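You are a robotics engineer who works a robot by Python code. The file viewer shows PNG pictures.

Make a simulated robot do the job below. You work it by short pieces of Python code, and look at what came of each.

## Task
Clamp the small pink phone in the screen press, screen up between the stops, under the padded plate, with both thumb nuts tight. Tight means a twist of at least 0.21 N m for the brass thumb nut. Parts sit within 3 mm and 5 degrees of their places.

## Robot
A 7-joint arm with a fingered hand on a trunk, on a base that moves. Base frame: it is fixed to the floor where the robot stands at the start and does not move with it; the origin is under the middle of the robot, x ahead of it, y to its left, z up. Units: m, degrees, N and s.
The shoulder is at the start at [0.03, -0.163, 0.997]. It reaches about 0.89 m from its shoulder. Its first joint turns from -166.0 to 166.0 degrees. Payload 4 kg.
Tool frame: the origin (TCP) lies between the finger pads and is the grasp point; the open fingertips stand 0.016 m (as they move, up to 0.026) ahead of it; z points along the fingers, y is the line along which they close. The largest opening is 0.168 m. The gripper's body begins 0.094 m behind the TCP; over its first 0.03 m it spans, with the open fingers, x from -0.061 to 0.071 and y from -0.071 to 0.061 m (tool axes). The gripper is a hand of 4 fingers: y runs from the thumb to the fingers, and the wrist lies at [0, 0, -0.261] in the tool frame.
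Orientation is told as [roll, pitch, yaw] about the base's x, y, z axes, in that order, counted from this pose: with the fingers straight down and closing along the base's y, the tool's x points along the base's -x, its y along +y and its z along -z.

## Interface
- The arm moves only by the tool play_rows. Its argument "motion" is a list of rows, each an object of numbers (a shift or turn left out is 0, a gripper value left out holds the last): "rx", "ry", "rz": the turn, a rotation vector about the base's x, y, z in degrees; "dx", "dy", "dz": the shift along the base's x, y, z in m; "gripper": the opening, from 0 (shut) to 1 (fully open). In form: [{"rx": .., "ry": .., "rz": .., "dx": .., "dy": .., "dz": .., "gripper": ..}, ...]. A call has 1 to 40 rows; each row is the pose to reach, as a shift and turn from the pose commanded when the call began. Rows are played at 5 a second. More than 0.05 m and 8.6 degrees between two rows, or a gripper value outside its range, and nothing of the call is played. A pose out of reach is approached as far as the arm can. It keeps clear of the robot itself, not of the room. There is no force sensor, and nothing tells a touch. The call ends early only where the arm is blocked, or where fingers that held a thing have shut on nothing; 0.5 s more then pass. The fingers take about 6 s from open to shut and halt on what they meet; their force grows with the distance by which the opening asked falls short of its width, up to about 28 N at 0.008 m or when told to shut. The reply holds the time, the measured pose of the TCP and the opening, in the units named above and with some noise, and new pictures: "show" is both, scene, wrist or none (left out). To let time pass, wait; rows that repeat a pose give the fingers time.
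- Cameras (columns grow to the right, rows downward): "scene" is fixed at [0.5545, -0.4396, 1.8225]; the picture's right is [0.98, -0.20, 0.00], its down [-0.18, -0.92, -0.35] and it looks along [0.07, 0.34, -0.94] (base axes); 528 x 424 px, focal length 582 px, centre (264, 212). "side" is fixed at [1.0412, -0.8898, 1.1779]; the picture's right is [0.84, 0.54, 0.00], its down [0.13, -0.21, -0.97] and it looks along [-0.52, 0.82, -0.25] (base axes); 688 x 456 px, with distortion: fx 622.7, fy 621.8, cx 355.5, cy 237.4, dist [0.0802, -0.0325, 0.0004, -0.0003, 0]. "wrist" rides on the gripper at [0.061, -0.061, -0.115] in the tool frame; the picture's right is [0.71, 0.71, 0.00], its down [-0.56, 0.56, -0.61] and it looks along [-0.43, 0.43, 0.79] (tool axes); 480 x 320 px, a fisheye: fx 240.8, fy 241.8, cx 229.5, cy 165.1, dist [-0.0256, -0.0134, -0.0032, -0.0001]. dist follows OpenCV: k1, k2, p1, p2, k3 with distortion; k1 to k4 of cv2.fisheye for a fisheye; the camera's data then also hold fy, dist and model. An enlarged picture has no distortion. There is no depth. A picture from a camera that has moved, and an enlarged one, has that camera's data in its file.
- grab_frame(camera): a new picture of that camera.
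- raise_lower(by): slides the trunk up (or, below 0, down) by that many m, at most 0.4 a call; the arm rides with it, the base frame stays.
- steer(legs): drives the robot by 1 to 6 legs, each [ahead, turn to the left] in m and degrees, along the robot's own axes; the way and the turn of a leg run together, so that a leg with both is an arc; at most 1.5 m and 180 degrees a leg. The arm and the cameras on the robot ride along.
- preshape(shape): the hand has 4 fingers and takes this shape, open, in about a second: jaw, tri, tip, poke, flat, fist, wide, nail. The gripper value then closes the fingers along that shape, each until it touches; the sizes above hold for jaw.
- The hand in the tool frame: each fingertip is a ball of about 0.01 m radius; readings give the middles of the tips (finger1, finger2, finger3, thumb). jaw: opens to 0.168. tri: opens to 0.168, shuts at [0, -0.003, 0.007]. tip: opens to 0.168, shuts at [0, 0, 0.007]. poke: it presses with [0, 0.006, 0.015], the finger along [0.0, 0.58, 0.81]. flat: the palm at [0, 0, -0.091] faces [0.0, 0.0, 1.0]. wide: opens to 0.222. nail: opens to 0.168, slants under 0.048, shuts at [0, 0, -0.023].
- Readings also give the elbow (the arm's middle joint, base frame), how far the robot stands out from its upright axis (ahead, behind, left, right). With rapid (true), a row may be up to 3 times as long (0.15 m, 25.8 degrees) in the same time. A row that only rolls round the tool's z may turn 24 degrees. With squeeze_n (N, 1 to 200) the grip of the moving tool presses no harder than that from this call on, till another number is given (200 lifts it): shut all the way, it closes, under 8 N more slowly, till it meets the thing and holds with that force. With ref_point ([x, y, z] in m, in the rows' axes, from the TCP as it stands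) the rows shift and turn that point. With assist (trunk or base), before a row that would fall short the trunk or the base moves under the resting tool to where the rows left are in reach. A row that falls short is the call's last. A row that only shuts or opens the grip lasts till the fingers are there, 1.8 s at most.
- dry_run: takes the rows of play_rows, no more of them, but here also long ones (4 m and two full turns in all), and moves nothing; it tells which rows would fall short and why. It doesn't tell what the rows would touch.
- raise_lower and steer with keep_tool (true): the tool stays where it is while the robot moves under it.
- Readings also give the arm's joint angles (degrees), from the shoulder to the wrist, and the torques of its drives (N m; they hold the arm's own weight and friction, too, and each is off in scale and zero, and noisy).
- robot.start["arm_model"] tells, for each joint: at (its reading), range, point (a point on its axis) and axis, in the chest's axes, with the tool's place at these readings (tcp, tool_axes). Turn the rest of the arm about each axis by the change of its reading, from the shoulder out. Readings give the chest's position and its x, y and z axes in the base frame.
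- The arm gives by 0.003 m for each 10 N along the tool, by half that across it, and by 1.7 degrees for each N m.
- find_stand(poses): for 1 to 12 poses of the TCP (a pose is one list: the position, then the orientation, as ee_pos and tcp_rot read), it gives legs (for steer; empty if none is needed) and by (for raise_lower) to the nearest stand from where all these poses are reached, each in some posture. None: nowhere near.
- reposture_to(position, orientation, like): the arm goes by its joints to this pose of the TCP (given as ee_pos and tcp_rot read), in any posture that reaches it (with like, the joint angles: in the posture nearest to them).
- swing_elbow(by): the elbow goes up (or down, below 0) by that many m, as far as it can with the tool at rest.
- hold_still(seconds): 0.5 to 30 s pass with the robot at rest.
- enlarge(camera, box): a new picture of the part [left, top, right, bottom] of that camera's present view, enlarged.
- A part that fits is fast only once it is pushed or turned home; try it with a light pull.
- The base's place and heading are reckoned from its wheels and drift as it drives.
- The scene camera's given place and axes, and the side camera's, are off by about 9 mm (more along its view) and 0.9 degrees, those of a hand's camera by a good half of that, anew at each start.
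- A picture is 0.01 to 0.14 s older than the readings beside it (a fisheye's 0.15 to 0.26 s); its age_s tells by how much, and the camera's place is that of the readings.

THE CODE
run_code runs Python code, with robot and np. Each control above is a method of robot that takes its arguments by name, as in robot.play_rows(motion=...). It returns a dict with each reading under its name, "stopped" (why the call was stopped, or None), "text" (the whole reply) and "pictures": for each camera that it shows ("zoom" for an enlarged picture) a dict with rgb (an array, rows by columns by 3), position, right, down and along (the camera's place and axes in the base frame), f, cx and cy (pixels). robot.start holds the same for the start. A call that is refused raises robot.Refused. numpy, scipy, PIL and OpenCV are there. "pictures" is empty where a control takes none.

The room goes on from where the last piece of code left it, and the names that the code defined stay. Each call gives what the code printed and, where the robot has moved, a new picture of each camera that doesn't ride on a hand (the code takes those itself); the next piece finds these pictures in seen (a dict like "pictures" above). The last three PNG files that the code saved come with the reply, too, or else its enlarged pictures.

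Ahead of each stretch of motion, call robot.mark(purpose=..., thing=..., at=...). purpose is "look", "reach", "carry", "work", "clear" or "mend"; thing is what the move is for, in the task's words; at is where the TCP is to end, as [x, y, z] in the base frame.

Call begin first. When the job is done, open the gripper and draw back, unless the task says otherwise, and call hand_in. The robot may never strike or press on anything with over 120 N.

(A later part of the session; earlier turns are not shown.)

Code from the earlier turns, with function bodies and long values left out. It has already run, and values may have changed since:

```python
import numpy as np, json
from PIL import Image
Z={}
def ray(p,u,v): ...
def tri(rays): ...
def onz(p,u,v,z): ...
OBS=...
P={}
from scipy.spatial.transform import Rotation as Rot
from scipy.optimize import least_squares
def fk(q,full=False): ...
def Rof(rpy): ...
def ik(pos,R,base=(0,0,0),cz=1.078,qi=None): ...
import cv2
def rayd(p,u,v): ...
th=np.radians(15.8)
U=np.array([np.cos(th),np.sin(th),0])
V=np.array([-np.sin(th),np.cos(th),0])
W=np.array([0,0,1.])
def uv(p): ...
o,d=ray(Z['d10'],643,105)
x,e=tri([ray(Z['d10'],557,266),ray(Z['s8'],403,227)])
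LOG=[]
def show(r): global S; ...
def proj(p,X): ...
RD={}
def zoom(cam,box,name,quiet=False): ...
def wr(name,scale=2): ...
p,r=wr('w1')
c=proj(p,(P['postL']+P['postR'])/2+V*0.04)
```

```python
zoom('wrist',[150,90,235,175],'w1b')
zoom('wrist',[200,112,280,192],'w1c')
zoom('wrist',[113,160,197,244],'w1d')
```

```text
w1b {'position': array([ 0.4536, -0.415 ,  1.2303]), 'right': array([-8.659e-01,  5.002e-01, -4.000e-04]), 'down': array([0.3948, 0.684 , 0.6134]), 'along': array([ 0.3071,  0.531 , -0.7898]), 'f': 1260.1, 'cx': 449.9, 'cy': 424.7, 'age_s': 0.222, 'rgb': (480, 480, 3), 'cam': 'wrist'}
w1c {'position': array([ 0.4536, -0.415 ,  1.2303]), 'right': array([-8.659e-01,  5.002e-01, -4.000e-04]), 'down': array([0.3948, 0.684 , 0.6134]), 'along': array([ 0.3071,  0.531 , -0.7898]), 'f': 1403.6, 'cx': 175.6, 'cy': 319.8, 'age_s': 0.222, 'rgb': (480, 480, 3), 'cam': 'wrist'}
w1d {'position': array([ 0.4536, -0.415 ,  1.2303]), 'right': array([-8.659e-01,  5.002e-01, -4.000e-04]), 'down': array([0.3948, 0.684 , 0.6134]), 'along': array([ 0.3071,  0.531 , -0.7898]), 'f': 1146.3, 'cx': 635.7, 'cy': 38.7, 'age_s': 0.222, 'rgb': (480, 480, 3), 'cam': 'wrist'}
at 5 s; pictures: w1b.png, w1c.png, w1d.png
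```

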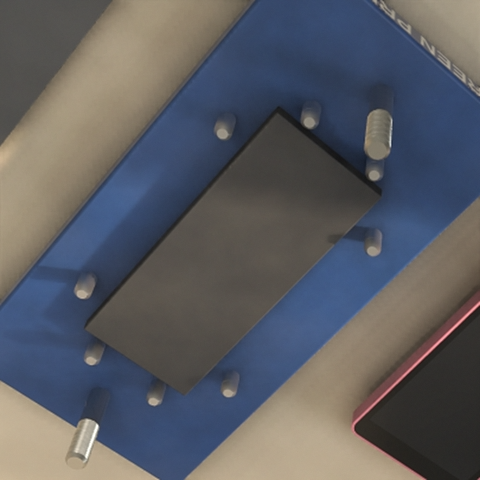

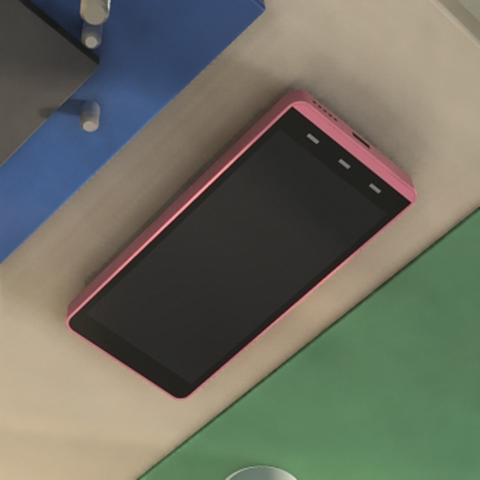

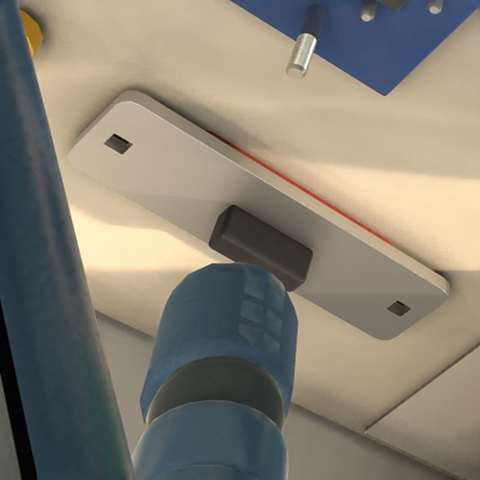

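```python
for n in Z:
    if 'cam' not in Z[n]: Z[n]['cam']='scene' if n[0]=='s' else 'side'
VIEW={}
for n in ('w1','w1a','w1b','w1c','w1d'): VIEW[n]='v1'
def add(n,**kw):
    for k,(u,v) in kw.items():
        OBS.setdefault(k,[]);OBS[k]=[o for o in OBS[k] if o[0]!=n]+[(n,u,v)]
add('w1b',postL=(376.5,149),postR=(75.5,461.5),A=(373,249),B=(374,175.5),C=(308.5,122),D=(222.5,133),E=(228.5,391.5),F=(153.5,401),G=(90.5,359.5),H=(82,293),padLF=(381,194),padLN=(279,112),padRF=(183,395),padRN=(84,329))
add('w1d',holeN=(118.5,143.5),holeF=(399,308.5),bRF=(384,96))
add('w1a',bLN=(267,41),bRN=(109,230),bLF=(368,136),matN=(277,359),needle=(376,436))
add('s4',bLF=(88,176));add('s2',matN=(62,100));add('d8',matN=(492,442),needle=(273,91))
add('w1c',k1=(313,139),k2=(344,163.5),k3=(375.5,188))
add('s6',k1=(132,329.5),k2=(112,292),k3=(92,254.5))
def tipsW(r): 
    R=Rof(r['tcp_rot']);return [np.array(r['ee_pos'])+R@np.array(t) for t in r['fingertips']]
KN=[]  # known world points seen in pictures
for X,px in zip(tipsW(S),[(106,307),(461,289),(585,315),(181,340)]): KN.append(('d11',X,px,0.001))
from PIL import ImageDraw
def corr(n,x,views):
    p=dict(Z[n]) if isinstance(n,str) else dict(n)
    M=np.array([p['right'],p['down'],p['along']]).T;pos=np.array(p['position'])
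    if p['cam']=='wrist':
        c=x[12:18];pos=pos+M@c[:3];M=M@Rot.from_rotvec(c[3:]).as_matrix()
        if isinstance(n,str) and VIEW.get(n) in views:
            i=21+6*views.index(VIEW[n]);c=x[i:i+6];pos=pos+c[:3];M=Rot.from_rotvec(c[3:]).as_matrix()@M
    else:
        c=x[0:6] if p['cam']=='scene' else x[6:12]
        pos=pos+c[:3];M=Rot.from_rotvec(c[3:]).as_matrix()@M
        Ro=Rot.from_rotvec([0,0,x[20]]).as_matrix();b=np.array([0.2,-0.09,0]);pos=Ro@(pos-b)+b+[x[18],x[19],0];M=Ro@M
    p['position']=pos;p['right'],p['down'],p['along']=M.T
    return p
LEVEL=[['postL','postR'],list('ABCDEFGH'),['bLN','bRN','bRF','bLF'],['padLF','padLN','padRF','padRN'],['nutN','nutF'],['holeN','holeF'],['k1','k2','k3']]
def BA():
    global XB,VB,P
    views=sorted(set(VIEW.values()));keys=[k for k in OBS if len(OBS[k])>1];n0=21+6*len(views)
    X0=np.array([tri([rayd(Z[n],u,v) for n,u,v in OBS[k]])[0] for k in keys])
    sig=np.r_[[.007]*3,[.011]*3,[.007]*3,[.011]*3,[.0035]*3,[.006]*3,.005,.005,.015,([.0004]*3+[.001]*3)*len(views)]
    names=set(o[0] for k in keys for o in OBS[k])|set(k[0] for k in KN)
    def f(x,rep=False):
        C={n:corr(n,x,views) for n in names};X=dict(zip(keys,x[n0:].reshape(-1,3)));out=[x[:n0]/sig]
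        for k in keys:
            for n,u,v in OBS[k]:
                e=(proj(C[n],X[k])-[u,v])/1.0;out.append(e)
                if rep and np.abs(e).max()>2: print(' res',k,n,e.round(1))
        for n,Xw,px,s in KN:
            e=(proj(C[n],Xw)-px)/C[n]['f']*np.linalg.norm(Xw-C[n]['position']);out.append(e/s)
            if rep: print(' kn',n,(e*1000).round(1))
        for g in LEVEL:
            z=np.array([X[k][2] for k in g if k in X]);out.append((z-z.mean())/0.0002)
        return np.concatenate(out)
    s=least_squares(f,np.r_[np.zeros(n0),X0.ravel()],x_scale=0.001,loss='soft_l1',f_scale=2)
    f(s.x,True);XB,VB=s.x,views;P=dict(zip(keys,s.x[n0:].reshape(-1,3)))
    cov=np.linalg.inv(s.jac.T@s.jac);sd_=np.sqrt(np.diag(cov))
    print('cams/sig',(s.x[:n0]/sig).round(1));print('sd postL',(sd_[n0:n0+3]*1000).round(1))
    for k in keys: print(k,uv(P[k]))
def C(n): return corr(n,XB,VB)
BA()
def mark_img(n,pts,out=None,rad=None):
    im=Image.fromarray(Z[n]['rgb']).copy();d=ImageDraw.Draw(im);p=C(n)
    for X in pts:
        u,v=proj(p,X);d.line([u-4,v,u+4,v],fill='red');d.line([u,v-4,u,v+4],fill='red')
        if rad:
            a=X-p['position'];a/=np.linalg.norm(a);b=np.cross(a,[1,0,0]);b/=np.linalg.norm(b);c=np.cross(a,b)
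            for t in np.linspace(0,6.28,40): d.point(tuple(proj(p,X+rad*(b*np.cos(t)+c*np.sin(t)))),fill='yellow')
    im.save((out or n)+'.png')
T=tipsW(S)
ims=[]
for i in range(4):
    c=proj(Z['w1'],T[i]);n='w1t%d'%i;zoom('wrist',[c[0]-40,c[1]-40,c[0]+40,c[1]+40],n,True);VIEW[n]='v1';mark_img(n,[T[i]],rad=0.01);ims.append(np.array(Image.open(n+'.png')))
Image.fromarray(np.vstack([np.hstack(ims[:2]),np.hstack(ims[2:])])).save('tips.png')
```

```text
kn d11 [ 0.2 -0.3]
 kn d11 [-0.3 -0.7]
 kn d11 [0.1 0.4]
 kn d11 [0.1 0.7]
cams/sig [-1.  -0.5  0.1  0.6 -0.4  0.8  0.2  0.1  0.2 -0.6  1.2 -0.  -0.3  0.3
  1.   0.6  0.2  0.6 -0.5 -0.3  0.5  0.1  0.1 -0.1 -0.   0.1 -0.1]
sd postL [2.4 2.9 1.8]
postL [ 0.4608 -0.4207  0.8749]
postR [ 0.6272 -0.4172  0.8749]
A [ 0.5016 -0.3875  0.8442]
B [ 0.4799 -0.4064  0.8442]
C [ 0.4805 -0.4343  0.8443]
D [ 0.5032 -0.452   0.8442]
E [ 0.5849 -0.3859  0.8443]
F [ 0.6078 -0.4038  0.8442]
G [ 0.6083 -0.4316  0.8443]
H [ 0.5864 -0.4504  0.8442]
bLN [ 0.4417 -0.4702  0.8331]
bRN [ 0.6489 -0.4657  0.833 ]
bRF [ 0.6467 -0.3682  0.8331]
padLF [ 0.4864 -0.3979  0.8391]
padLN [ 0.4873 -0.4421  0.8392]
padRF [ 0.601  -0.3956  0.8393]
padRN [ 0.6023 -0.4401  0.8391]
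nutN [ 0.7351 -0.5073  0.8365]
nutF [ 0.8369 -0.3437  0.8365]
holeN [ 0.7558 -0.4401  0.8332]
holeF [ 0.761  -0.2738  0.8332]
bLF [ 0.4399 -0.3728  0.8331]
matN [ 0.6786 -0.2572  0.824 ]
needle [ 0.5891 -0.2159  0.9394]
k1 [ 0.459  -0.3301  0.8366]
k2 [ 0.4583 -0.3159  0.8366]
k3 [ 0.4576 -0.3015  0.8366]
at 5 s; pictures: w1t2.png, w1t3.png, tips.png
```

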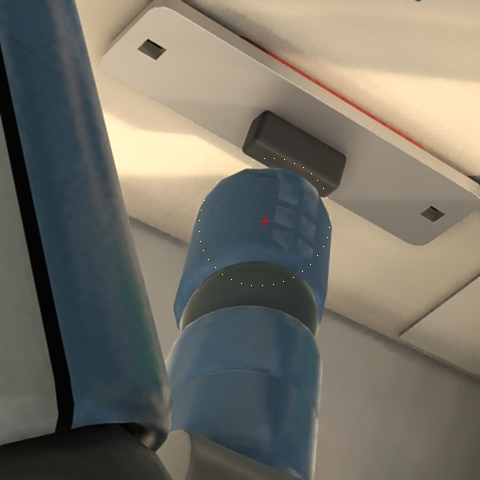

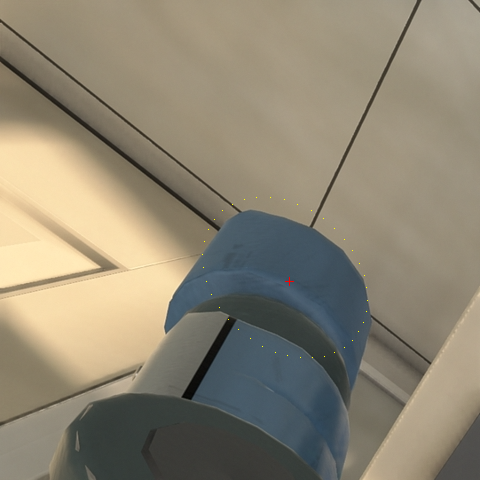

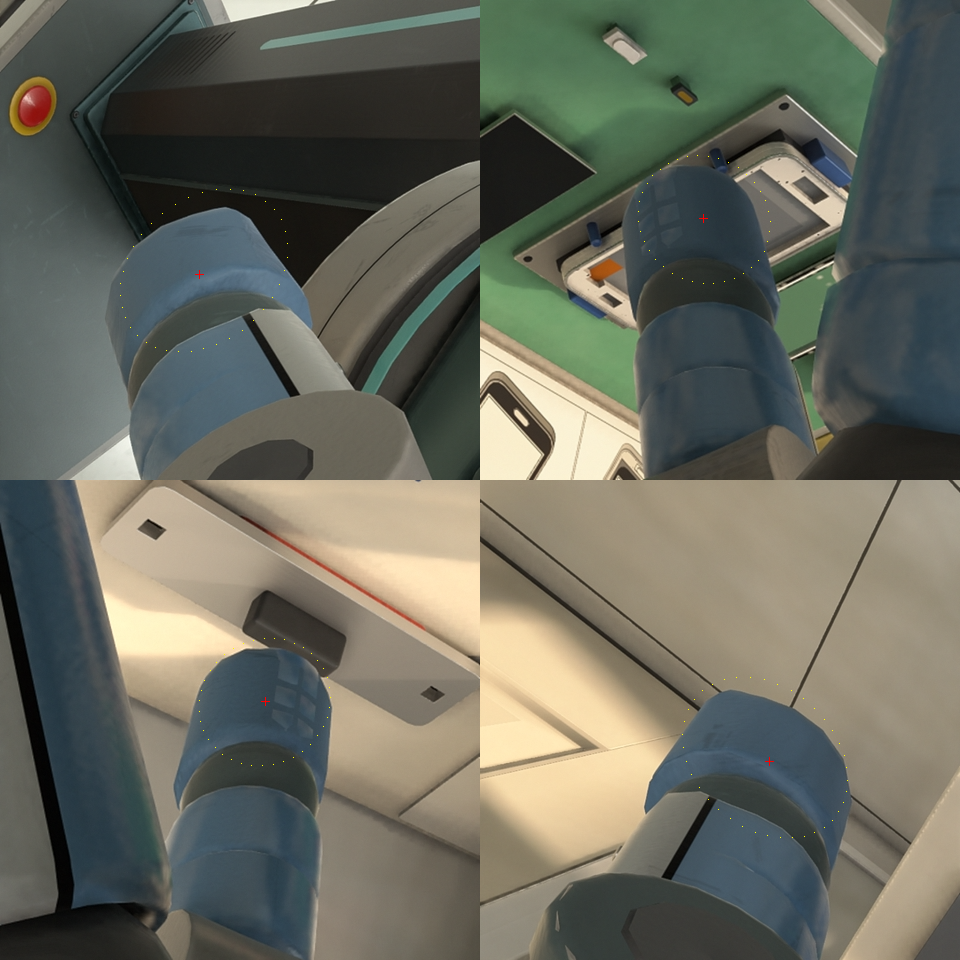

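```python
for i,dpx in enumerate([(-6,15),(-11,10),(0,11),(-2,13)]):
    n='w1t%d'%i;KN.append((n,T[i],proj(C(n),T[i])+dpx,0.0007))
BA()
def W3(u,v,z): return U*u+V*v+W*z
def projN(p,X):
    d=X-p['position'];c=np.stack([d@p['right'],d@p['down'],d@p['along']],-1)
    return np.stack([p['cx']+p['f']*c[...,0]/c[...,2],p['cy']+p['f']*c[...,1]/c[...,2]],-1)
def rect(n,uc,vc,z,w=0.16,h=0.09,res=0.0002):
    nx,ny=int(round(w/res)),int(round(h/res))
    a=(np.arange(nx)-nx/2)*res+uc;b=vc-(np.arange(ny)-ny/2)*res
    X=a[None,:,None]*U+b[:,None,None]*V+W*z
    m=projN(C(n),X).astype(np.float32)-0.5
    im=cv2.remap(Z[n]['rgb'],m[...,0],m[...,1],cv2.INTER_CUBIC)
    return im
zp=P['k2'][2]
Image.fromarray(np.vstack([rect(n,0.51,-0.313,zp,h=0.08) for n in('s6','w1c','d3')])).save('r.png')
```

```text
res padLF w1b [-0.3  2.1]
 kn d11 [ 1.2 -0.5]
 kn d11 [ 0.1 -0.9]
 kn d11 [0.3 0.2]
 kn d11 [0.9 0.5]
 kn w1t0 [ 0.1 -0.2]
 kn w1t1 [ 0.9 -0.3]
 kn w1t2 [-0.5 -0.5]
 kn w1t3 [-0.1 -0. ]
cams/sig [-1.3 -0.6  0.4  0.7 -0.5  0.9  0.4 -0.1  0.3 -0.7  1.1  0.  -0.2 -0.3
  0.9  0.1  0.4  0.5 -0.5 -0.5  0.5  0.   0.  -0.1  0.   0.1 -0. ]
sd postL [0.7 1.  1.3]
postL [ 0.4602 -0.4202  0.8735]
postR [ 0.6275 -0.4164  0.8735]
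A [ 0.5012 -0.3868  0.8426]
B [ 0.4794 -0.4057  0.8426]
C [ 0.4801 -0.4338  0.8427]
D [ 0.5028 -0.4515  0.8427]
E [ 0.5849 -0.3851  0.8427]
F [ 0.6079 -0.403   0.8426]
G [ 0.6085 -0.4309  0.8427]
H [ 0.5864 -0.4498  0.8426]
bLN [ 0.4411 -0.4699  0.8315]
bRN [ 0.6493 -0.4651  0.8314]
bRF [ 0.647  -0.3672  0.8315]
padLF [ 0.486  -0.3972  0.8375]
padLN [ 0.4868 -0.4416  0.8376]
padRF [ 0.6011 -0.3948  0.8377]
padRN [ 0.6024 -0.4395  0.8375]
nutN [ 0.7359 -0.5068  0.8349]
nutF [ 0.8382 -0.3423  0.8348]
holeN [ 0.7568 -0.4393  0.8315]
holeF [ 0.7619 -0.2721  0.8316]
bLF [ 0.4392 -0.372   0.8315]
matN [ 0.679  -0.2555  0.8222]
needle [ 0.5891 -0.2142  0.9381]
k1 [ 0.4584 -0.3291  0.835 ]
k2 [ 0.4577 -0.3149  0.835 ]
k3 [ 0.4569 -0.3004  0.835 ]
at 5 s; pictures: r.png
```

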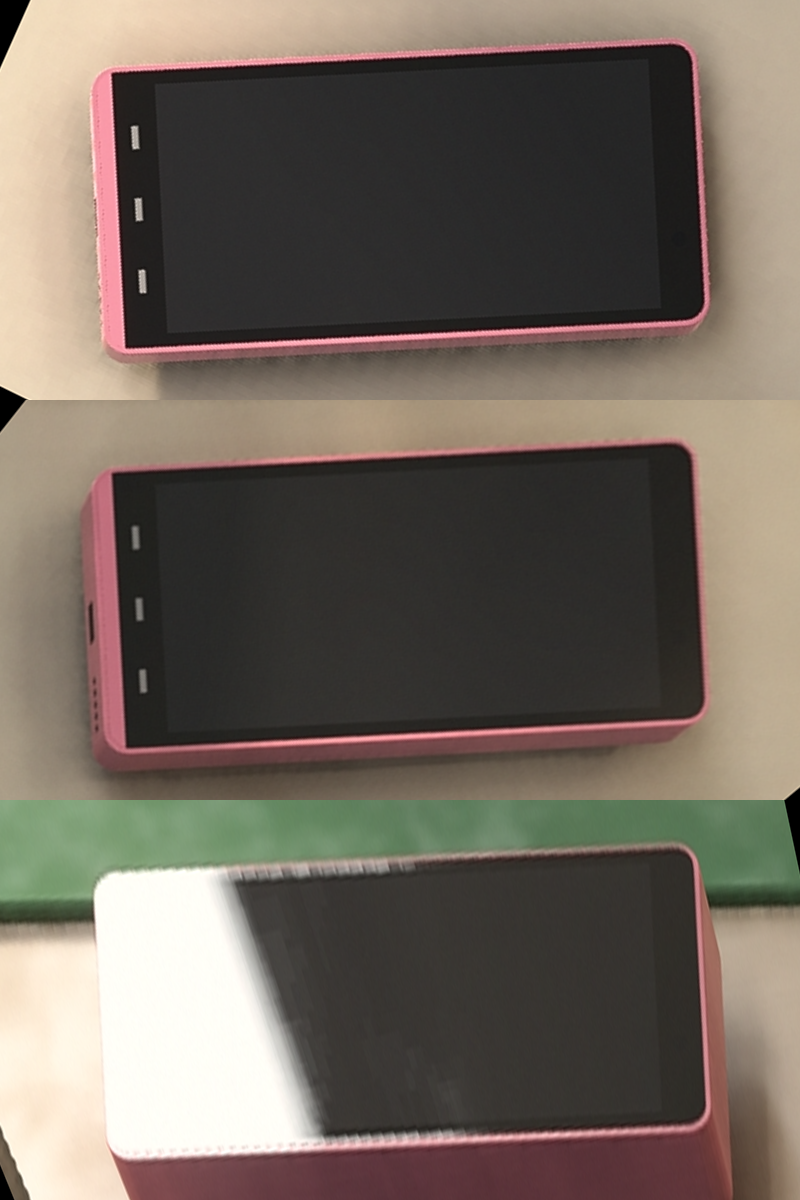

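```python
from scipy.spatial.transform import Slerp
CMD={'p':np.array(S['ee_pos']),'R':Rof(S['tcp_rot']),'g':1.0}
def rows_of(poses):
    rows=[]
    for p,R,g in poses:
        d=p-CMD['p'];rv=Rot.from_matrix(R@CMD['R'].T).as_rotvec(degrees=True)
        row=dict(dx=float(d[0]),dy=float(d[1]),dz=float(d[2]),rx=float(rv[0]),ry=float(rv[1]),rz=float(rv[2]))
        if g is not None: row['gripper']=float(np.clip(g,0,1))
        rows.append(row)
    return rows
def play(poses,dry=False,quiet=False,**kw):
    global S
    rows=rows_of(poses)
    if dry:
        r=robot.dry_run(motion=rows);print(len(rows),r['text']);return r
    r=robot.play_rows(motion=rows,**kw)
    if r['stopped'] is None:
        CMD['p'],CMD['R']=poses[-1][0].copy(),poses[-1][1].copy()
    else:
        print('STOPPED',r['text']);CMD['p'],CMD['R']=np.array(r['ee_pos']),Rof(r['tcp_rot'])
    for _,_,g in poses:
        if g is not None: CMD['g']=g
    if quiet: S=r;LOG.append({k:v for k,v in r.items() if k not in('pictures','text')})
    else: show(r);print(' err mm',((np.array(r['ee_pos'])-CMD['p'])*1000).round(1))
    return r
def path(pts,R=None,g=None,step=0.035,astep=7.5,blend=0.03,nmin=2,rspan=(0,1),gspan=(0,1)):
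    Q=np.array([CMD['p']]+list(pts));R=CMD['R'] if R is None else R
    D=[Q[0]]
    for i in range(1,len(Q)-1):
        a,b,c=Q[i-1:i+2];la,lc=np.linalg.norm(a-b),np.linalg.norm(c-b);rr=min(blend,la*.5,lc*.5)
        a1=b+(a-b)/la*rr;c1=b+(c-b)/lc*rr
        for t in np.linspace(0,1,12): D.append((1-t)**2*a1+2*t*(1-t)*b+t*t*c1)
    D.append(Q[-1]);D=np.array(D);s=np.r_[0,np.cumsum(np.linalg.norm(np.diff(D,axis=0),axis=1))]+1e-12*np.arange(len(D))
    rv=Rot.from_matrix(R@CMD['R'].T).as_rotvec()
    for n in range(nmin,80):
        t=np.arange(n+1)/n;e=0.35*t+0.65*(1-np.cos(np.pi*t))/2
        er=np.clip((e-rspan[0])/(rspan[1]-rspan[0]),0,1);eg=np.clip((t-gspan[0])/(gspan[1]-gspan[0]),0,1)
        if np.diff(e).max()*s[-1]<=step and np.diff(er).max()*np.degrees(np.linalg.norm(rv))<=astep: break
    return [(np.array([np.interp(e[i]*s[-1],s,D[:,j]) for j in range(3)]),Rot.from_rotvec(rv*er[i]).as_matrix()@CMD['R'],None if g is None else CMD['g']+(g-CMD['g'])*eg[i]) for i in range(1,n+1)]
def Ry(y): return Rof([0,0,y])
ph=W3(0.5102,-0.3122,0.835)
pp=path([ph+W*0.12-U*0.02-V*0.02,ph+W*0.045],Ry(18.6),g=0.085/0.168,blend=0.06)
play(pp,dry=True)
robot.mark(purpose='reach',thing='small pink phone',at=list(map(float,ph+W*0.004)))
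show(robot.preshape(shape='tip'))
r=play(pp)
wr('w2')
```

```text
13 every row is in reach
fingertips at the last pose, as now bent (base frame): [[0.49, -0.191, 0.873], [0.548, -0.073, 0.873], [0.666, -0.131, 0.873], [0.607, -0.249, 0.873]]
t 6.3 stopped None pos [0.4969, -0.3412, 1.1156] uv [ 0.3852 -0.4636  1.1156] rot [0.0, 0.0, 14.9] w 0.1679
 q [99.9, -47.5, -12.6, 102.7, -50.1, 90.0, -92.3] tau [0.22, 0.53, -5.61, -5.77, 0.01, 0.01, 0.03] chest [0.203, -0.0915, 1.0771]
 tips [[0.1207, 0.0003, -0.0094], [0.0006, 0.093, 0.0069], [-0.1199, -0.0001, -0.0086], [0.0002, -0.0934, 0.0074]]
t 9.9 stopped None pos [0.577, -0.1613, 0.8805] uv [ 0.5113 -0.3123  0.8805] rot [0.2, 0.1, 18.3] w 0.0821
 q [67.1, -64.1, -5.3, 146.2, -0.3, 39.1, -96.4] tau [0.38, 0.55, -6.13, -4.38, -0.06, -0.03, -0.01] chest [0.2029, -0.0914, 1.0767]
 tips [[0.1241, 0.0006, -0.0131], [-0.0002, 0.0503, 0.0071], [-0.1246, 0.0, -0.0135], [-0.0001, -0.0509, 0.0066]]
 err mm [1.1 0.2 0.5]
at 10 s; pictures: scene, side, w2.png
```

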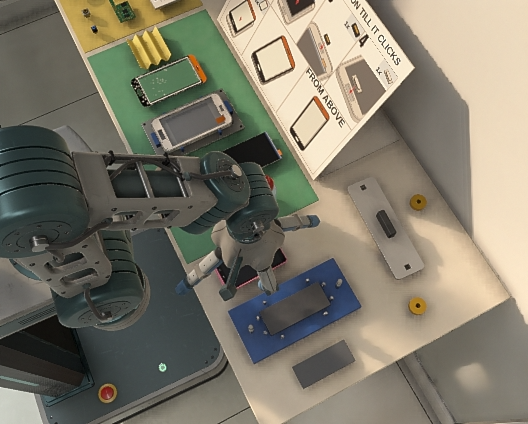

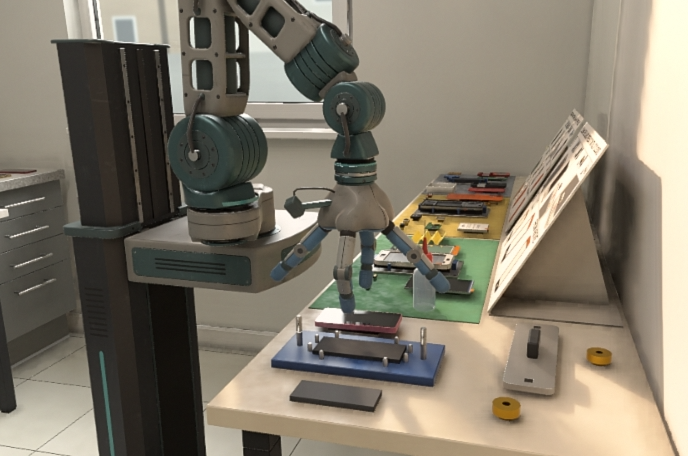

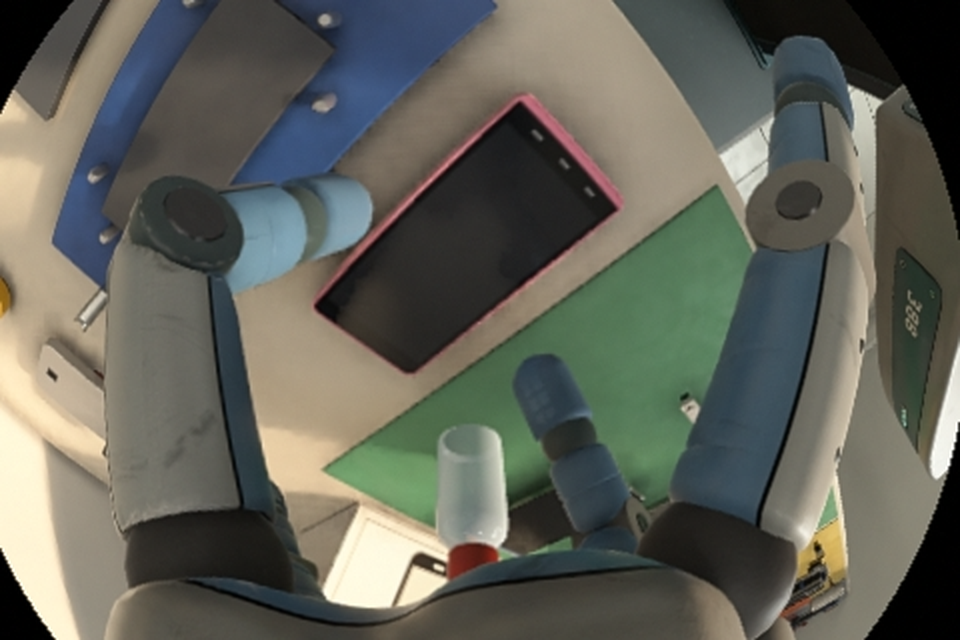

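```python
def wz(X,name,view,half=40,base=None):
    p=base or robot.grab_frame(camera='wrist')['pictures']['wrist'];p['cam']='wrist';c=proj(C(p),X)
    c=np.clip(c,[half,half],[480-half,320-half])
    zoom('wrist',[c[0]-half,c[1]-half,c[0]+half,c[1]+half],name,True);VIEW[name]=view
def sz(X,name,half=57,cam='side'):
    p=dict(robot.start['pictures'][cam]);p['cam']=cam;c=proj(C(p),X);a=0.66 if cam=='side' else 0.8
    zoom(cam,[c[0]-half,c[1]-half*a,c[0]+half,c[1]+half*a],name,True)
def mosaic(names,out='m.png',cols=2):
    ims=[np.array(Image.open(n+'.png').convert('RGB')) if isinstance(n,str) else n for n in names]
    h=max(i.shape[0] for i in ims);w=max(i.shape[1] for i in ims);rws=-(-len(ims)//cols)
    M=np.zeros((h*rws,w*cols,3),np.uint8)
    for k,i in enumerate(ims): M[k//cols*h:k//cols*h+i.shape[0],k%cols*w:k%cols*w+i.shape[1]]=i
    Image.fromarray(M).save(out)
def pred(n):
    p=C(n);h,w=Z[n]['rgb'].shape[:2]
    print(n,{k:tuple(map(float,proj(p,X).round(1))) for k,X in P.items() if (X-p['position'])@p['along']>0 and 0<proj(p,X)[0]<w and 0<proj(p,X)[1]<h})
zoom('wrist',[140,0,330,190],'w2a',True);VIEW['w2a']='v2'
zoom('wrist',[10,70,130,200],'w2b',True);VIEW['w2b']='v2'
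zoom('side',[262,220,462,340],'d12',True)
pred('w2a');pred('w2b')
T2=tipsW(S);print([proj(C('d12'),t).round(1) for t in T2])
```

```text
w2a {'A': (74.0, 174.2), 'B': (64.2, 46.5), 'padLF': (81.0, 97.5), 'bLF': (268.8, 37.0), 'k1': (307.0, 217.3), 'k2': (333.7, 249.0), 'k3': (358.9, 278.8)}
w2b {'postR': (217.5, 326.9), 'E': (405.9, 269.0), 'F': (335.3, 274.1), 'G': (256.8, 226.4), 'H': (215.4, 143.1), 'bRN': (146.3, 220.3), 'bRF': (390.7, 356.4), 'padRF': (370.2, 271.2), 'padRN': (246.9, 193.4), 'holeN': (159.3, 387.4)}
[array([ 59.5, 205.5]), array([362.6, 233.2]), array([628.9, 245.2]), array([303. , 311.1])]
at 10 s; pictures: w2a.png, w2b.png, d12.png
```

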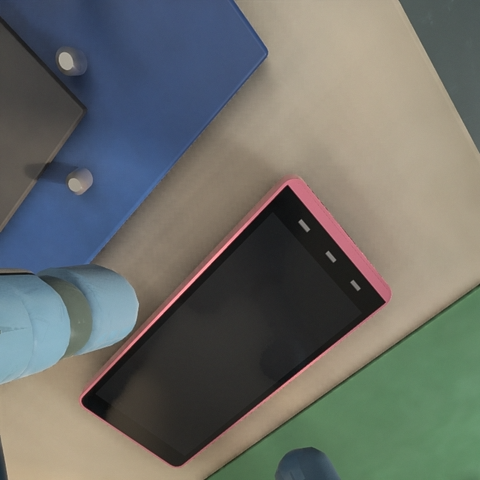

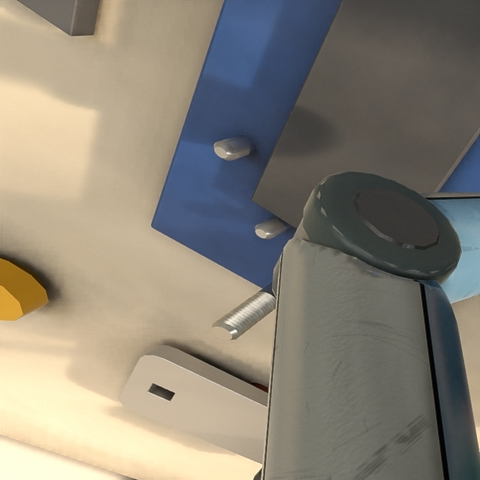

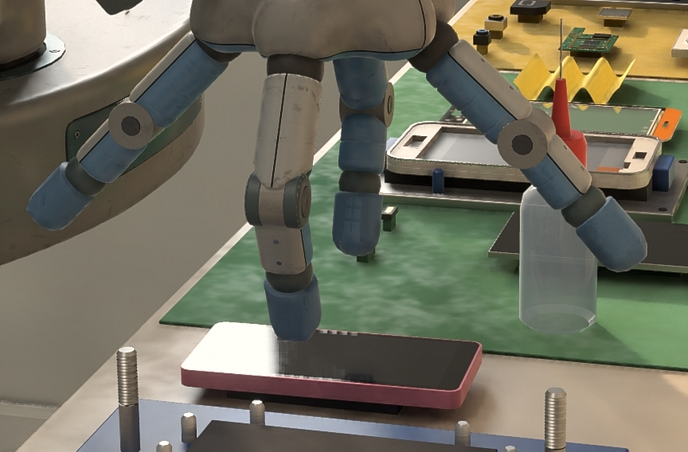

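```python
add('w2a',A=(73.5,186.5),B=(65.5,61),padLF=(83,110),bLF=(267,53),k1=(304.5,225.5),k2=(331,257),k3=(355.5,286))
add('w2b',postR=(222,332),G=(262,231.5),H=(221,150.5),bRN=(152,226),padRN=(252,200),holeN=(161.5,392.5))
TK=[] # (picture, view, reading, tip in tool frame, pixel, sigma)
rd1=LOG[0]
for (n,X,px,s) in KN:
    R=Rof(rd1['tcp_rot']);TK.append((n,'v1',X,np.array(px,float),s))
for X,px in zip(T2,[(50,208),(356,234),(622,247),(294,316)]): TK.append(('d12','v2',X,np.array(px,float),0.0007))
VP={'v1':np.array(rd1['ee_pos']),'v2':np.array(S['ee_pos'])}
VS={'v1':(.002,.004)}
def vcorr(X,view,x,views):
    i=21+6*views.index(view);c=x[i:i+6];return Rot.from_rotvec(c[3:]).as_matrix()@(X-VP[view])+VP[view]+c[:3]
def corr(n,x,views):
    p=dict(Z[n]) if isinstance(n,str) else dict(n)
    M=np.array([p['right'],p['down'],p['along']]).T;pos=np.array(p['position'])
    if p['cam']=='wrist':
        c=x[12:18];pos=pos+M@c[:3];M=M@Rot.from_rotvec(c[3:]).as_matrix()
        if isinstance(n,str) and VIEW.get(n) in views:
            i=21+6*views.index(VIEW[n]);pos=vcorr(pos,VIEW[n],x,views);M=Rot.from_rotvec(x[i+3:i+6]).as_matrix()@M
    else:
        c=x[0:6] if p['cam']=='scene' else x[6:12]
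        pos=pos+c[:3];M=Rot.from_rotvec(c[3:]).as_matrix()@M
        Ro=Rot.from_rotvec([0,0,x[20]]).as_matrix();b=np.array([0.2,-0.09,0]);pos=Ro@(pos-b)+b+[x[18],x[19],0];M=Ro@M
    p['position']=pos;p['right'],p['down'],p['along']=M.T
    return p
def BA(verbose=True):
    global XB,VB,P
    keys=[k for k in OBS if len(OBS[k])>1]
    names=set(o[0] for k in keys for o in OBS[k])|set(k[0] for k in TK)
    views=sorted(set(VIEW[n] for n in names if n in VIEW)|set(t[1] for t in TK));n0=21+6*len(views)
    X0=np.array([tri([rayd(Z[n],u,v) for n,u,v in OBS[k]])[0] for k in keys])
    sig=np.r_[[.007]*3,[.011]*3,[.007]*3,[.011]*3,[.0035]*3,[.006]*3,.005,.005,.015,np.concatenate([np.repeat(VS.get(v,(.0005,.002)),3) for v in views])]
    def f(x,rep=False):
        Cc={n:corr(n,x,views) for n in names};X=dict(zip(keys,x[n0:].reshape(-1,3)));out=[x[:n0]/sig]
        for k in keys:
            for n,u,v in OBS[k]:
                e=(proj(Cc[n],X[k])-[u,v])/1.0;out.append(e)
                if rep and np.abs(e).max()>2: print(' res',k,n,e.round(1))
        for n,vw,Xw,px,s in TK:
            Xw=vcorr(Xw,vw,x,views)
            e=(proj(Cc[n],Xw)-px)/Cc[n]['f']*((Xw-Cc[n]['position'])@Cc[n]['along']);out.append(e/s)
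            if rep and verbose: print(' kn',n,(e*1000).round(1))
        for g in LEVEL:
            z=np.array([X[k][2] for k in g if k in X])
            if len(z): out.append((z-z.mean())/0.0002)
        return np.concatenate(out)
    s=least_squares(f,np.r_[np.zeros(n0),X0.ravel()],x_scale=0.001)
    f(s.x,True);XB,VB=s.x,views;P=dict(zip(keys,s.x[n0:].reshape(-1,3)))
    cov=np.linalg.inv(s.jac.T@s.jac);sd_=np.sqrt(np.diag(cov))
    print('cams/sig',(s.x[:21]/sig[:21]).round(1));print('sd postL',(sd_[n0:n0+3]*1000).round(1))
    for i,v in enumerate(views): print(v,(s.x[21+6*i:24+6*i]*1000).round(1),np.degrees(s.x[24+6*i:27+6*i]).round(2))
    if verbose:
        for k in keys: print(k,uv(P[k]))
BA()
zp=P['k2'][2]
Image.fromarray(np.vstack([rect(n,0.51,-0.313,zp,h=0.08) for n in('s6','w2a')])).save('r.png')
```

```text
kn d11 [ 0.9 -0.2]
 kn d11 [ 0.1 -0.8]
 kn d11 [0.5 0.3]
 kn d11 [0.9 0.8]
 kn w1t0 [-0.1 -0.6]
 kn w1t1 [ 0.8 -0.7]
 kn w1t2 [-0.5 -1. ]
 kn w1t3 [ 0.2 -0.6]
 kn d12 [ 0.7 -0.5]
 kn d12 [-0.2  0.3]
 kn d12 [ 0.2 -0.1]
 kn d12 [ 0.7 -1.3]
cams/sig [-1.1 -0.4  0.2  0.8 -0.5  0.8  0.4  0.1  0.2 -0.6  1.1 -0.2 -0.2 -0.
  0.8  0.6  0.4  0.5 -0.5 -0.3  0.5]
sd postL [0.7 0.6 0.6]
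v1 [ 1.5  2.6 -0.5] [ 0.12 -0.07 -0.07]
v2 [-0.1 -0.1  0. ] [-0.01 -0.    0.  ]
postL [ 0.4625 -0.4182  0.8737]
postR [ 0.6295 -0.4146  0.8737]
A [ 0.5037 -0.3849  0.8429]
B [ 0.4818 -0.4038  0.8429]
C [ 0.4823 -0.4318  0.843 ]
D [ 0.505  -0.4495  0.8429]
E [ 0.5871 -0.3832  0.8429]
F [ 0.61   -0.4011  0.8429]
G [ 0.6105 -0.429   0.8429]
H [ 0.5884 -0.4479  0.8429]
bLN [ 0.4434 -0.4677  0.8318]
bRN [ 0.6512 -0.4632  0.8316]
bRF [ 0.6492 -0.3654  0.8318]
padLF [ 0.4882 -0.3952  0.8377]
padLN [ 0.4891 -0.4396  0.8378]
padRF [ 0.6033 -0.3929  0.8379]
padRN [ 0.6045 -0.4376  0.8377]
nutN [ 0.7376 -0.505   0.8351]
nutF [ 0.8402 -0.3407  0.8351]
holeN [ 0.7587 -0.4376  0.8321]
holeF [ 0.764  -0.2706  0.832 ]
bLF [ 0.4417 -0.3698  0.8317]
matN [ 0.6814 -0.2539  0.8225]
needle [ 0.5916 -0.2124  0.9383]
k1 [ 0.4607 -0.3274  0.8355]
k2 [ 0.4601 -0.3131  0.8355]
k3 [ 0.4593 -0.2987  0.8354]
at 10 s; pictures: r.png
```

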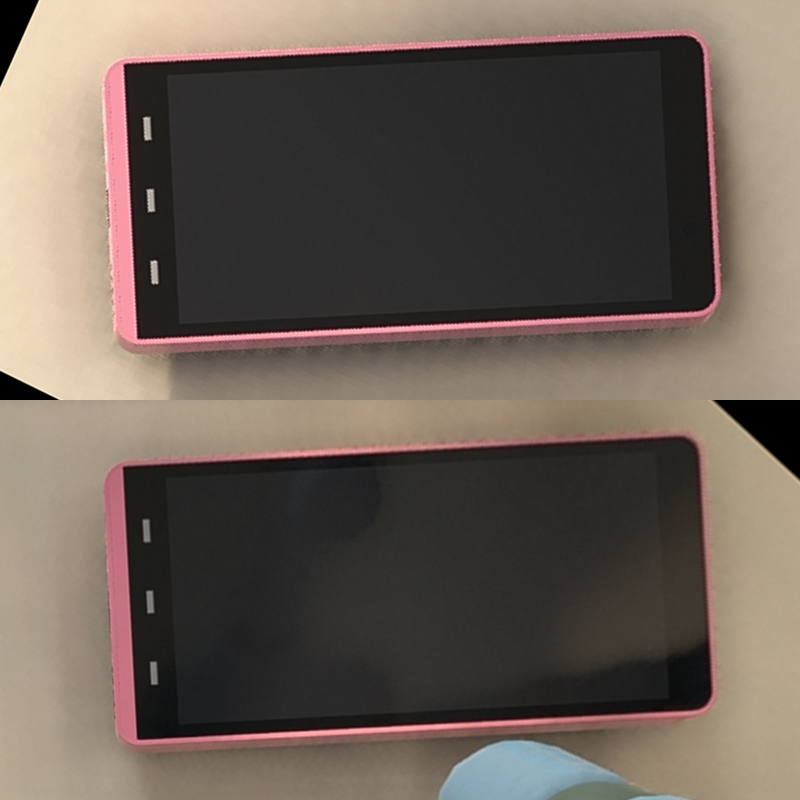

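```python
gp=W3(0.5124,-0.3106,0.8390)
robot.mark(purpose='reach',thing='small pink phone',at=list(map(float,gp)))
pp=path([gp+W*0.02,gp],Ry(18.7),g=0.072/0.168,step=0.014)
pp+=[(gp,Ry(18.7),0.0)]
r=play(pp,squeeze_n=14)
wr('w3');sz(gp,'d13')
```

```text
t 12.7 stopped None pos [0.5792, -0.1588, 0.8406] uv [ 0.5141 -0.3105  0.8406] rot [0.2, 0.1, 18.3] w 0.0567
 q [76.5, -76.1, 8.4, 141.8, -0.3, 29.9, -93.8] tau [0.12, 0.61, -8.26, -3.99, 0.03, 0.01, 0.04] chest [0.2031, -0.0915, 1.0769]
 tips [[0.1123, -0.0004, -0.0027], [0.0007, 0.0363, 0.0063], [-0.1125, 0.0006, -0.0038], [-0.0007, -0.0349, 0.0063]]
 err mm [1.6 0.5 1.6]
at 13 s; pictures: scene, side, w3.png, d13.png
```

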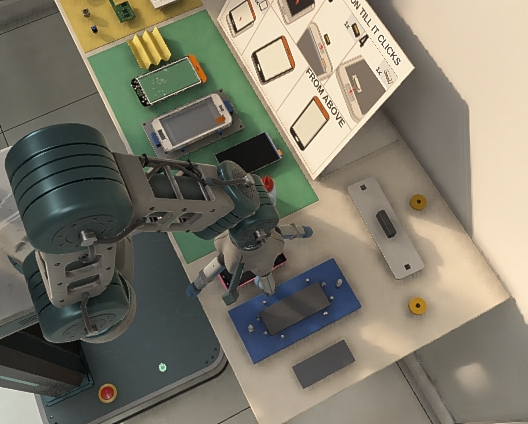

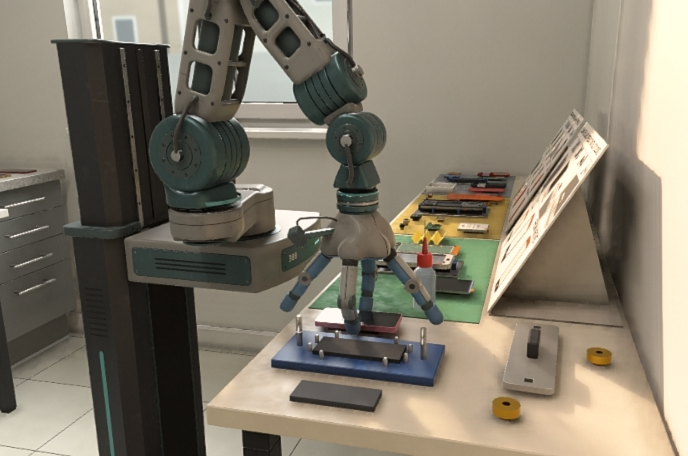

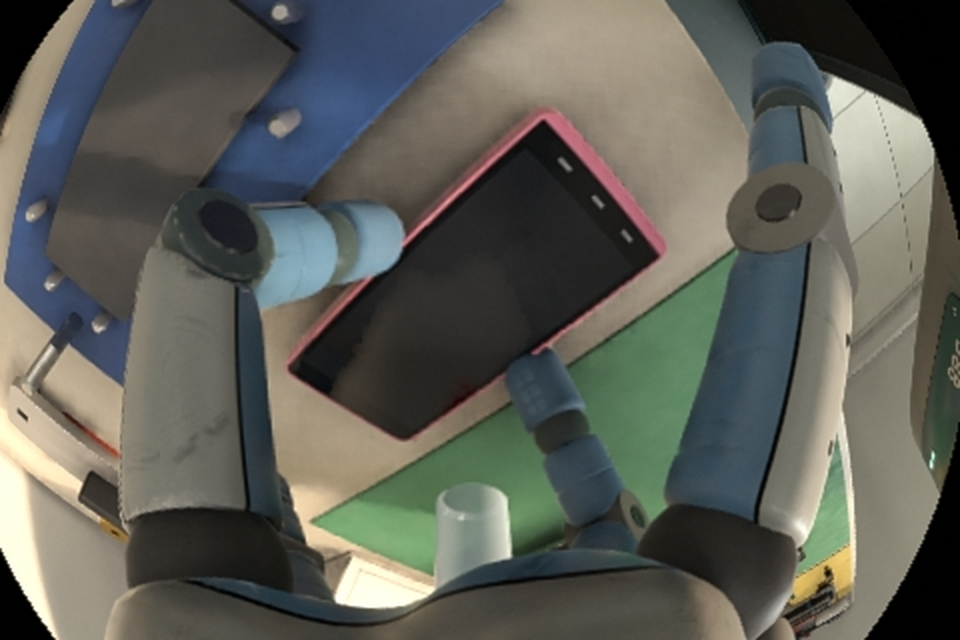

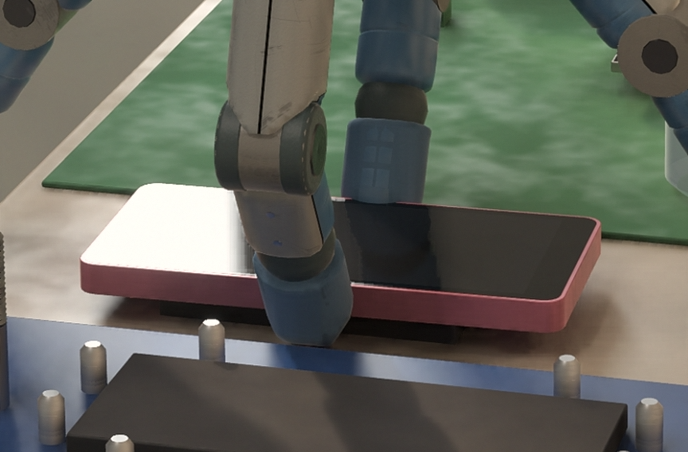

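```python
zoom('side',[265,240,455,365],'d14',True)
def rectV(n,v,uc,zc,w=0.3,h=0.14,res=0.0003):
    nx,ny=int(round(w/res)),int(round(h/res))
    a=(np.arange(nx)-nx/2)*res+uc;b=zc-(np.arange(ny)-ny/2)*res
    X=a[None,:,None]*U+b[:,None,None]*W+V*v
    m=projN(C(n),X).astype(np.float32)-0.5
    return cv2.remap(Z[n]['rgb'],m[...,0],m[...,1],cv2.INTER_CUBIC)
def rectP(n,O,ax,ay,w,h,res):
    nx,ny=int(round(w/res)),int(round(h/res))
    a=(np.arange(nx)-nx/2)*res;b=-(np.arange(ny)-ny/2)*res
    X=O+a[None,:,None]*ax+b[:,None,None]*ay
    m=projN(C(n),X).astype(np.float32)-0.5
    return cv2.remap(Z[n]['rgb'],m[...,0],m[...,1],cv2.INTER_CUBIC)
Rg=Rof(S['tcp_rot']);pg=np.array(S['ee_pos'])
im=Image.fromarray(rectP('d14',pg+W*0.03,-Rg[:,0],W,0.3,0.14,0.00025));d=ImageDraw.Draw(im)
for sx in(-1,1):
    x=600+sx*0.0835/0.00025;y=280-(0.8737-0.8515-0.03)/0.00025
    d.rectangle([x-16,y,x+16,y+168],outline='red')
    x=600+sx*0.1124/0.00025;y=280-(0.003-0.03)/0.00025;d.ellipse([x-38,y-38,x+38,y+38],outline='yellow')
im.save('r.png')
```

```text
at 13 s; pictures: d14.png, r.png
```

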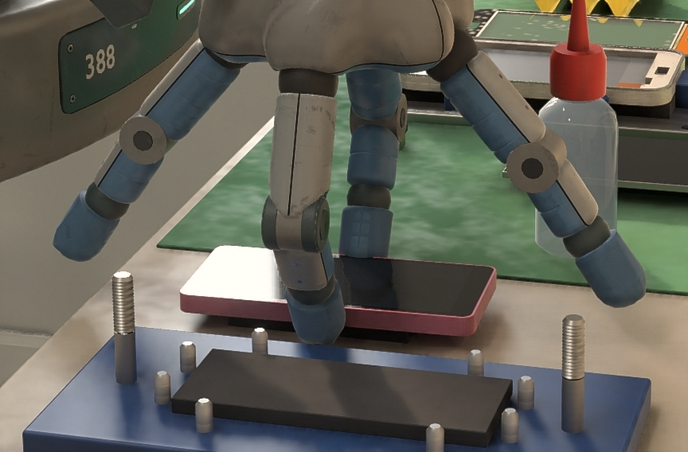

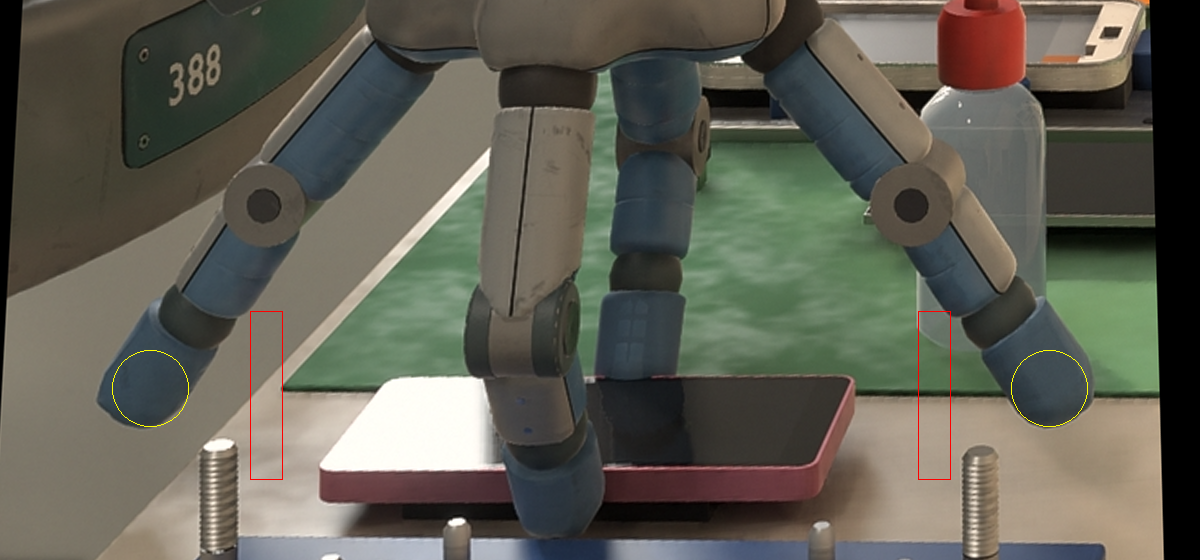

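```python
tp=W3(0.5460,-0.4164,0.8505)
robot.mark(purpose='carry',thing='small pink phone',at=list(map(float,tp)))
pp=path([gp+W*0.06,tp+W*0.05,tp+W*0.014],Ry(17.15),step=0.022,blend=0.025)
r=play(pp)
wr('w4');zoom('side',[265,265,455,390],'d15',True)
zoom('wrist',[130,20,370,260],'w4a',True);VIEW['w4a']='v4';VP['v4']=np.array(S['ee_pos']);pred('w4a')
```

```text
STOPPED time_s: 13.8
ee_pos: [0.5817, -0.162, 0.8862]
tcp_rot: [0.2, 0.0, 18.3]
width: 0.0368
shape: tip
fingertips: [[0.1107, 0.0003, -0.0021], [0.0, 0.0193, 0.0024], [-0.1145, 0.0002, -0.0052], [0.0001, -0.0239, 0.0042]]
joint angles: [82.0, -81.7, 2.3, 136.0, -0.2, 41.7, -93.7]
joint torques: [0.24, 0.86, -7.61, -4.9, -0.08, 0.09, -0.03]
elbow: [0.3693, -0.2171, 1.3376]
joints allow a turn about the tool's z of: [270.0, -70.0]
trunk travel left (down, up): [-0.56, 0.03]
robot x, y, heading: [0.2027, -0.0927, 15.0]
stands out: [0.477, 0.262, 0.267, 0.267]
chest position: [0.2033, -0.0908, 1.0768]
chest axes: [[0.9665, 0.2566, -0.0003], [-0.2566, 0.9665, 0.0], [0.0003, 0.0001, 1.0]]
stopped in row 4: the held thing left the tool; the commanded pose is now the measured one
t 13.8 stopped stopped in row 4: the held thing left the tool; the commanded pose is now the measured one pos [0.5817, -0.162, 0.8862] uv [ 0.5156 -0.3143  0.8862] rot [0.2, 0.0, 18.3] w 0.0368
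 q [82.0, -81.7, 2.3, 136.0, -0.2, 41.7, -93.7] tau [0.24, 0.86, -7.61, -4.9, -0.08, 0.09, -0.03] chest [0.2033, -0.0908, 1.0768]
 tips [[0.1107, 0.0003, -0.0021], [0.0, 0.0193, 0.0024], [-0.1145, 0.0002, -0.0052], [0.0001, -0.0239, 0.0042]]
 err mm [0. 0. 0.]
w4a {'A': (80.3, 104.3), 'B': (74.9, 7.1), 'padLF': (87.0, 45.7), 'holeF': (2.9, 447.8), 'bLF': (229.4, 1.2), 'matN': (81.7, 406.6), 'k1': (257.2, 136.9), 'k2': (277.4, 161.5), 'k3': (296.4, 184.4)}
at 14 s; pictures: scene, side, w4.png, d15.png, w4a.png
```

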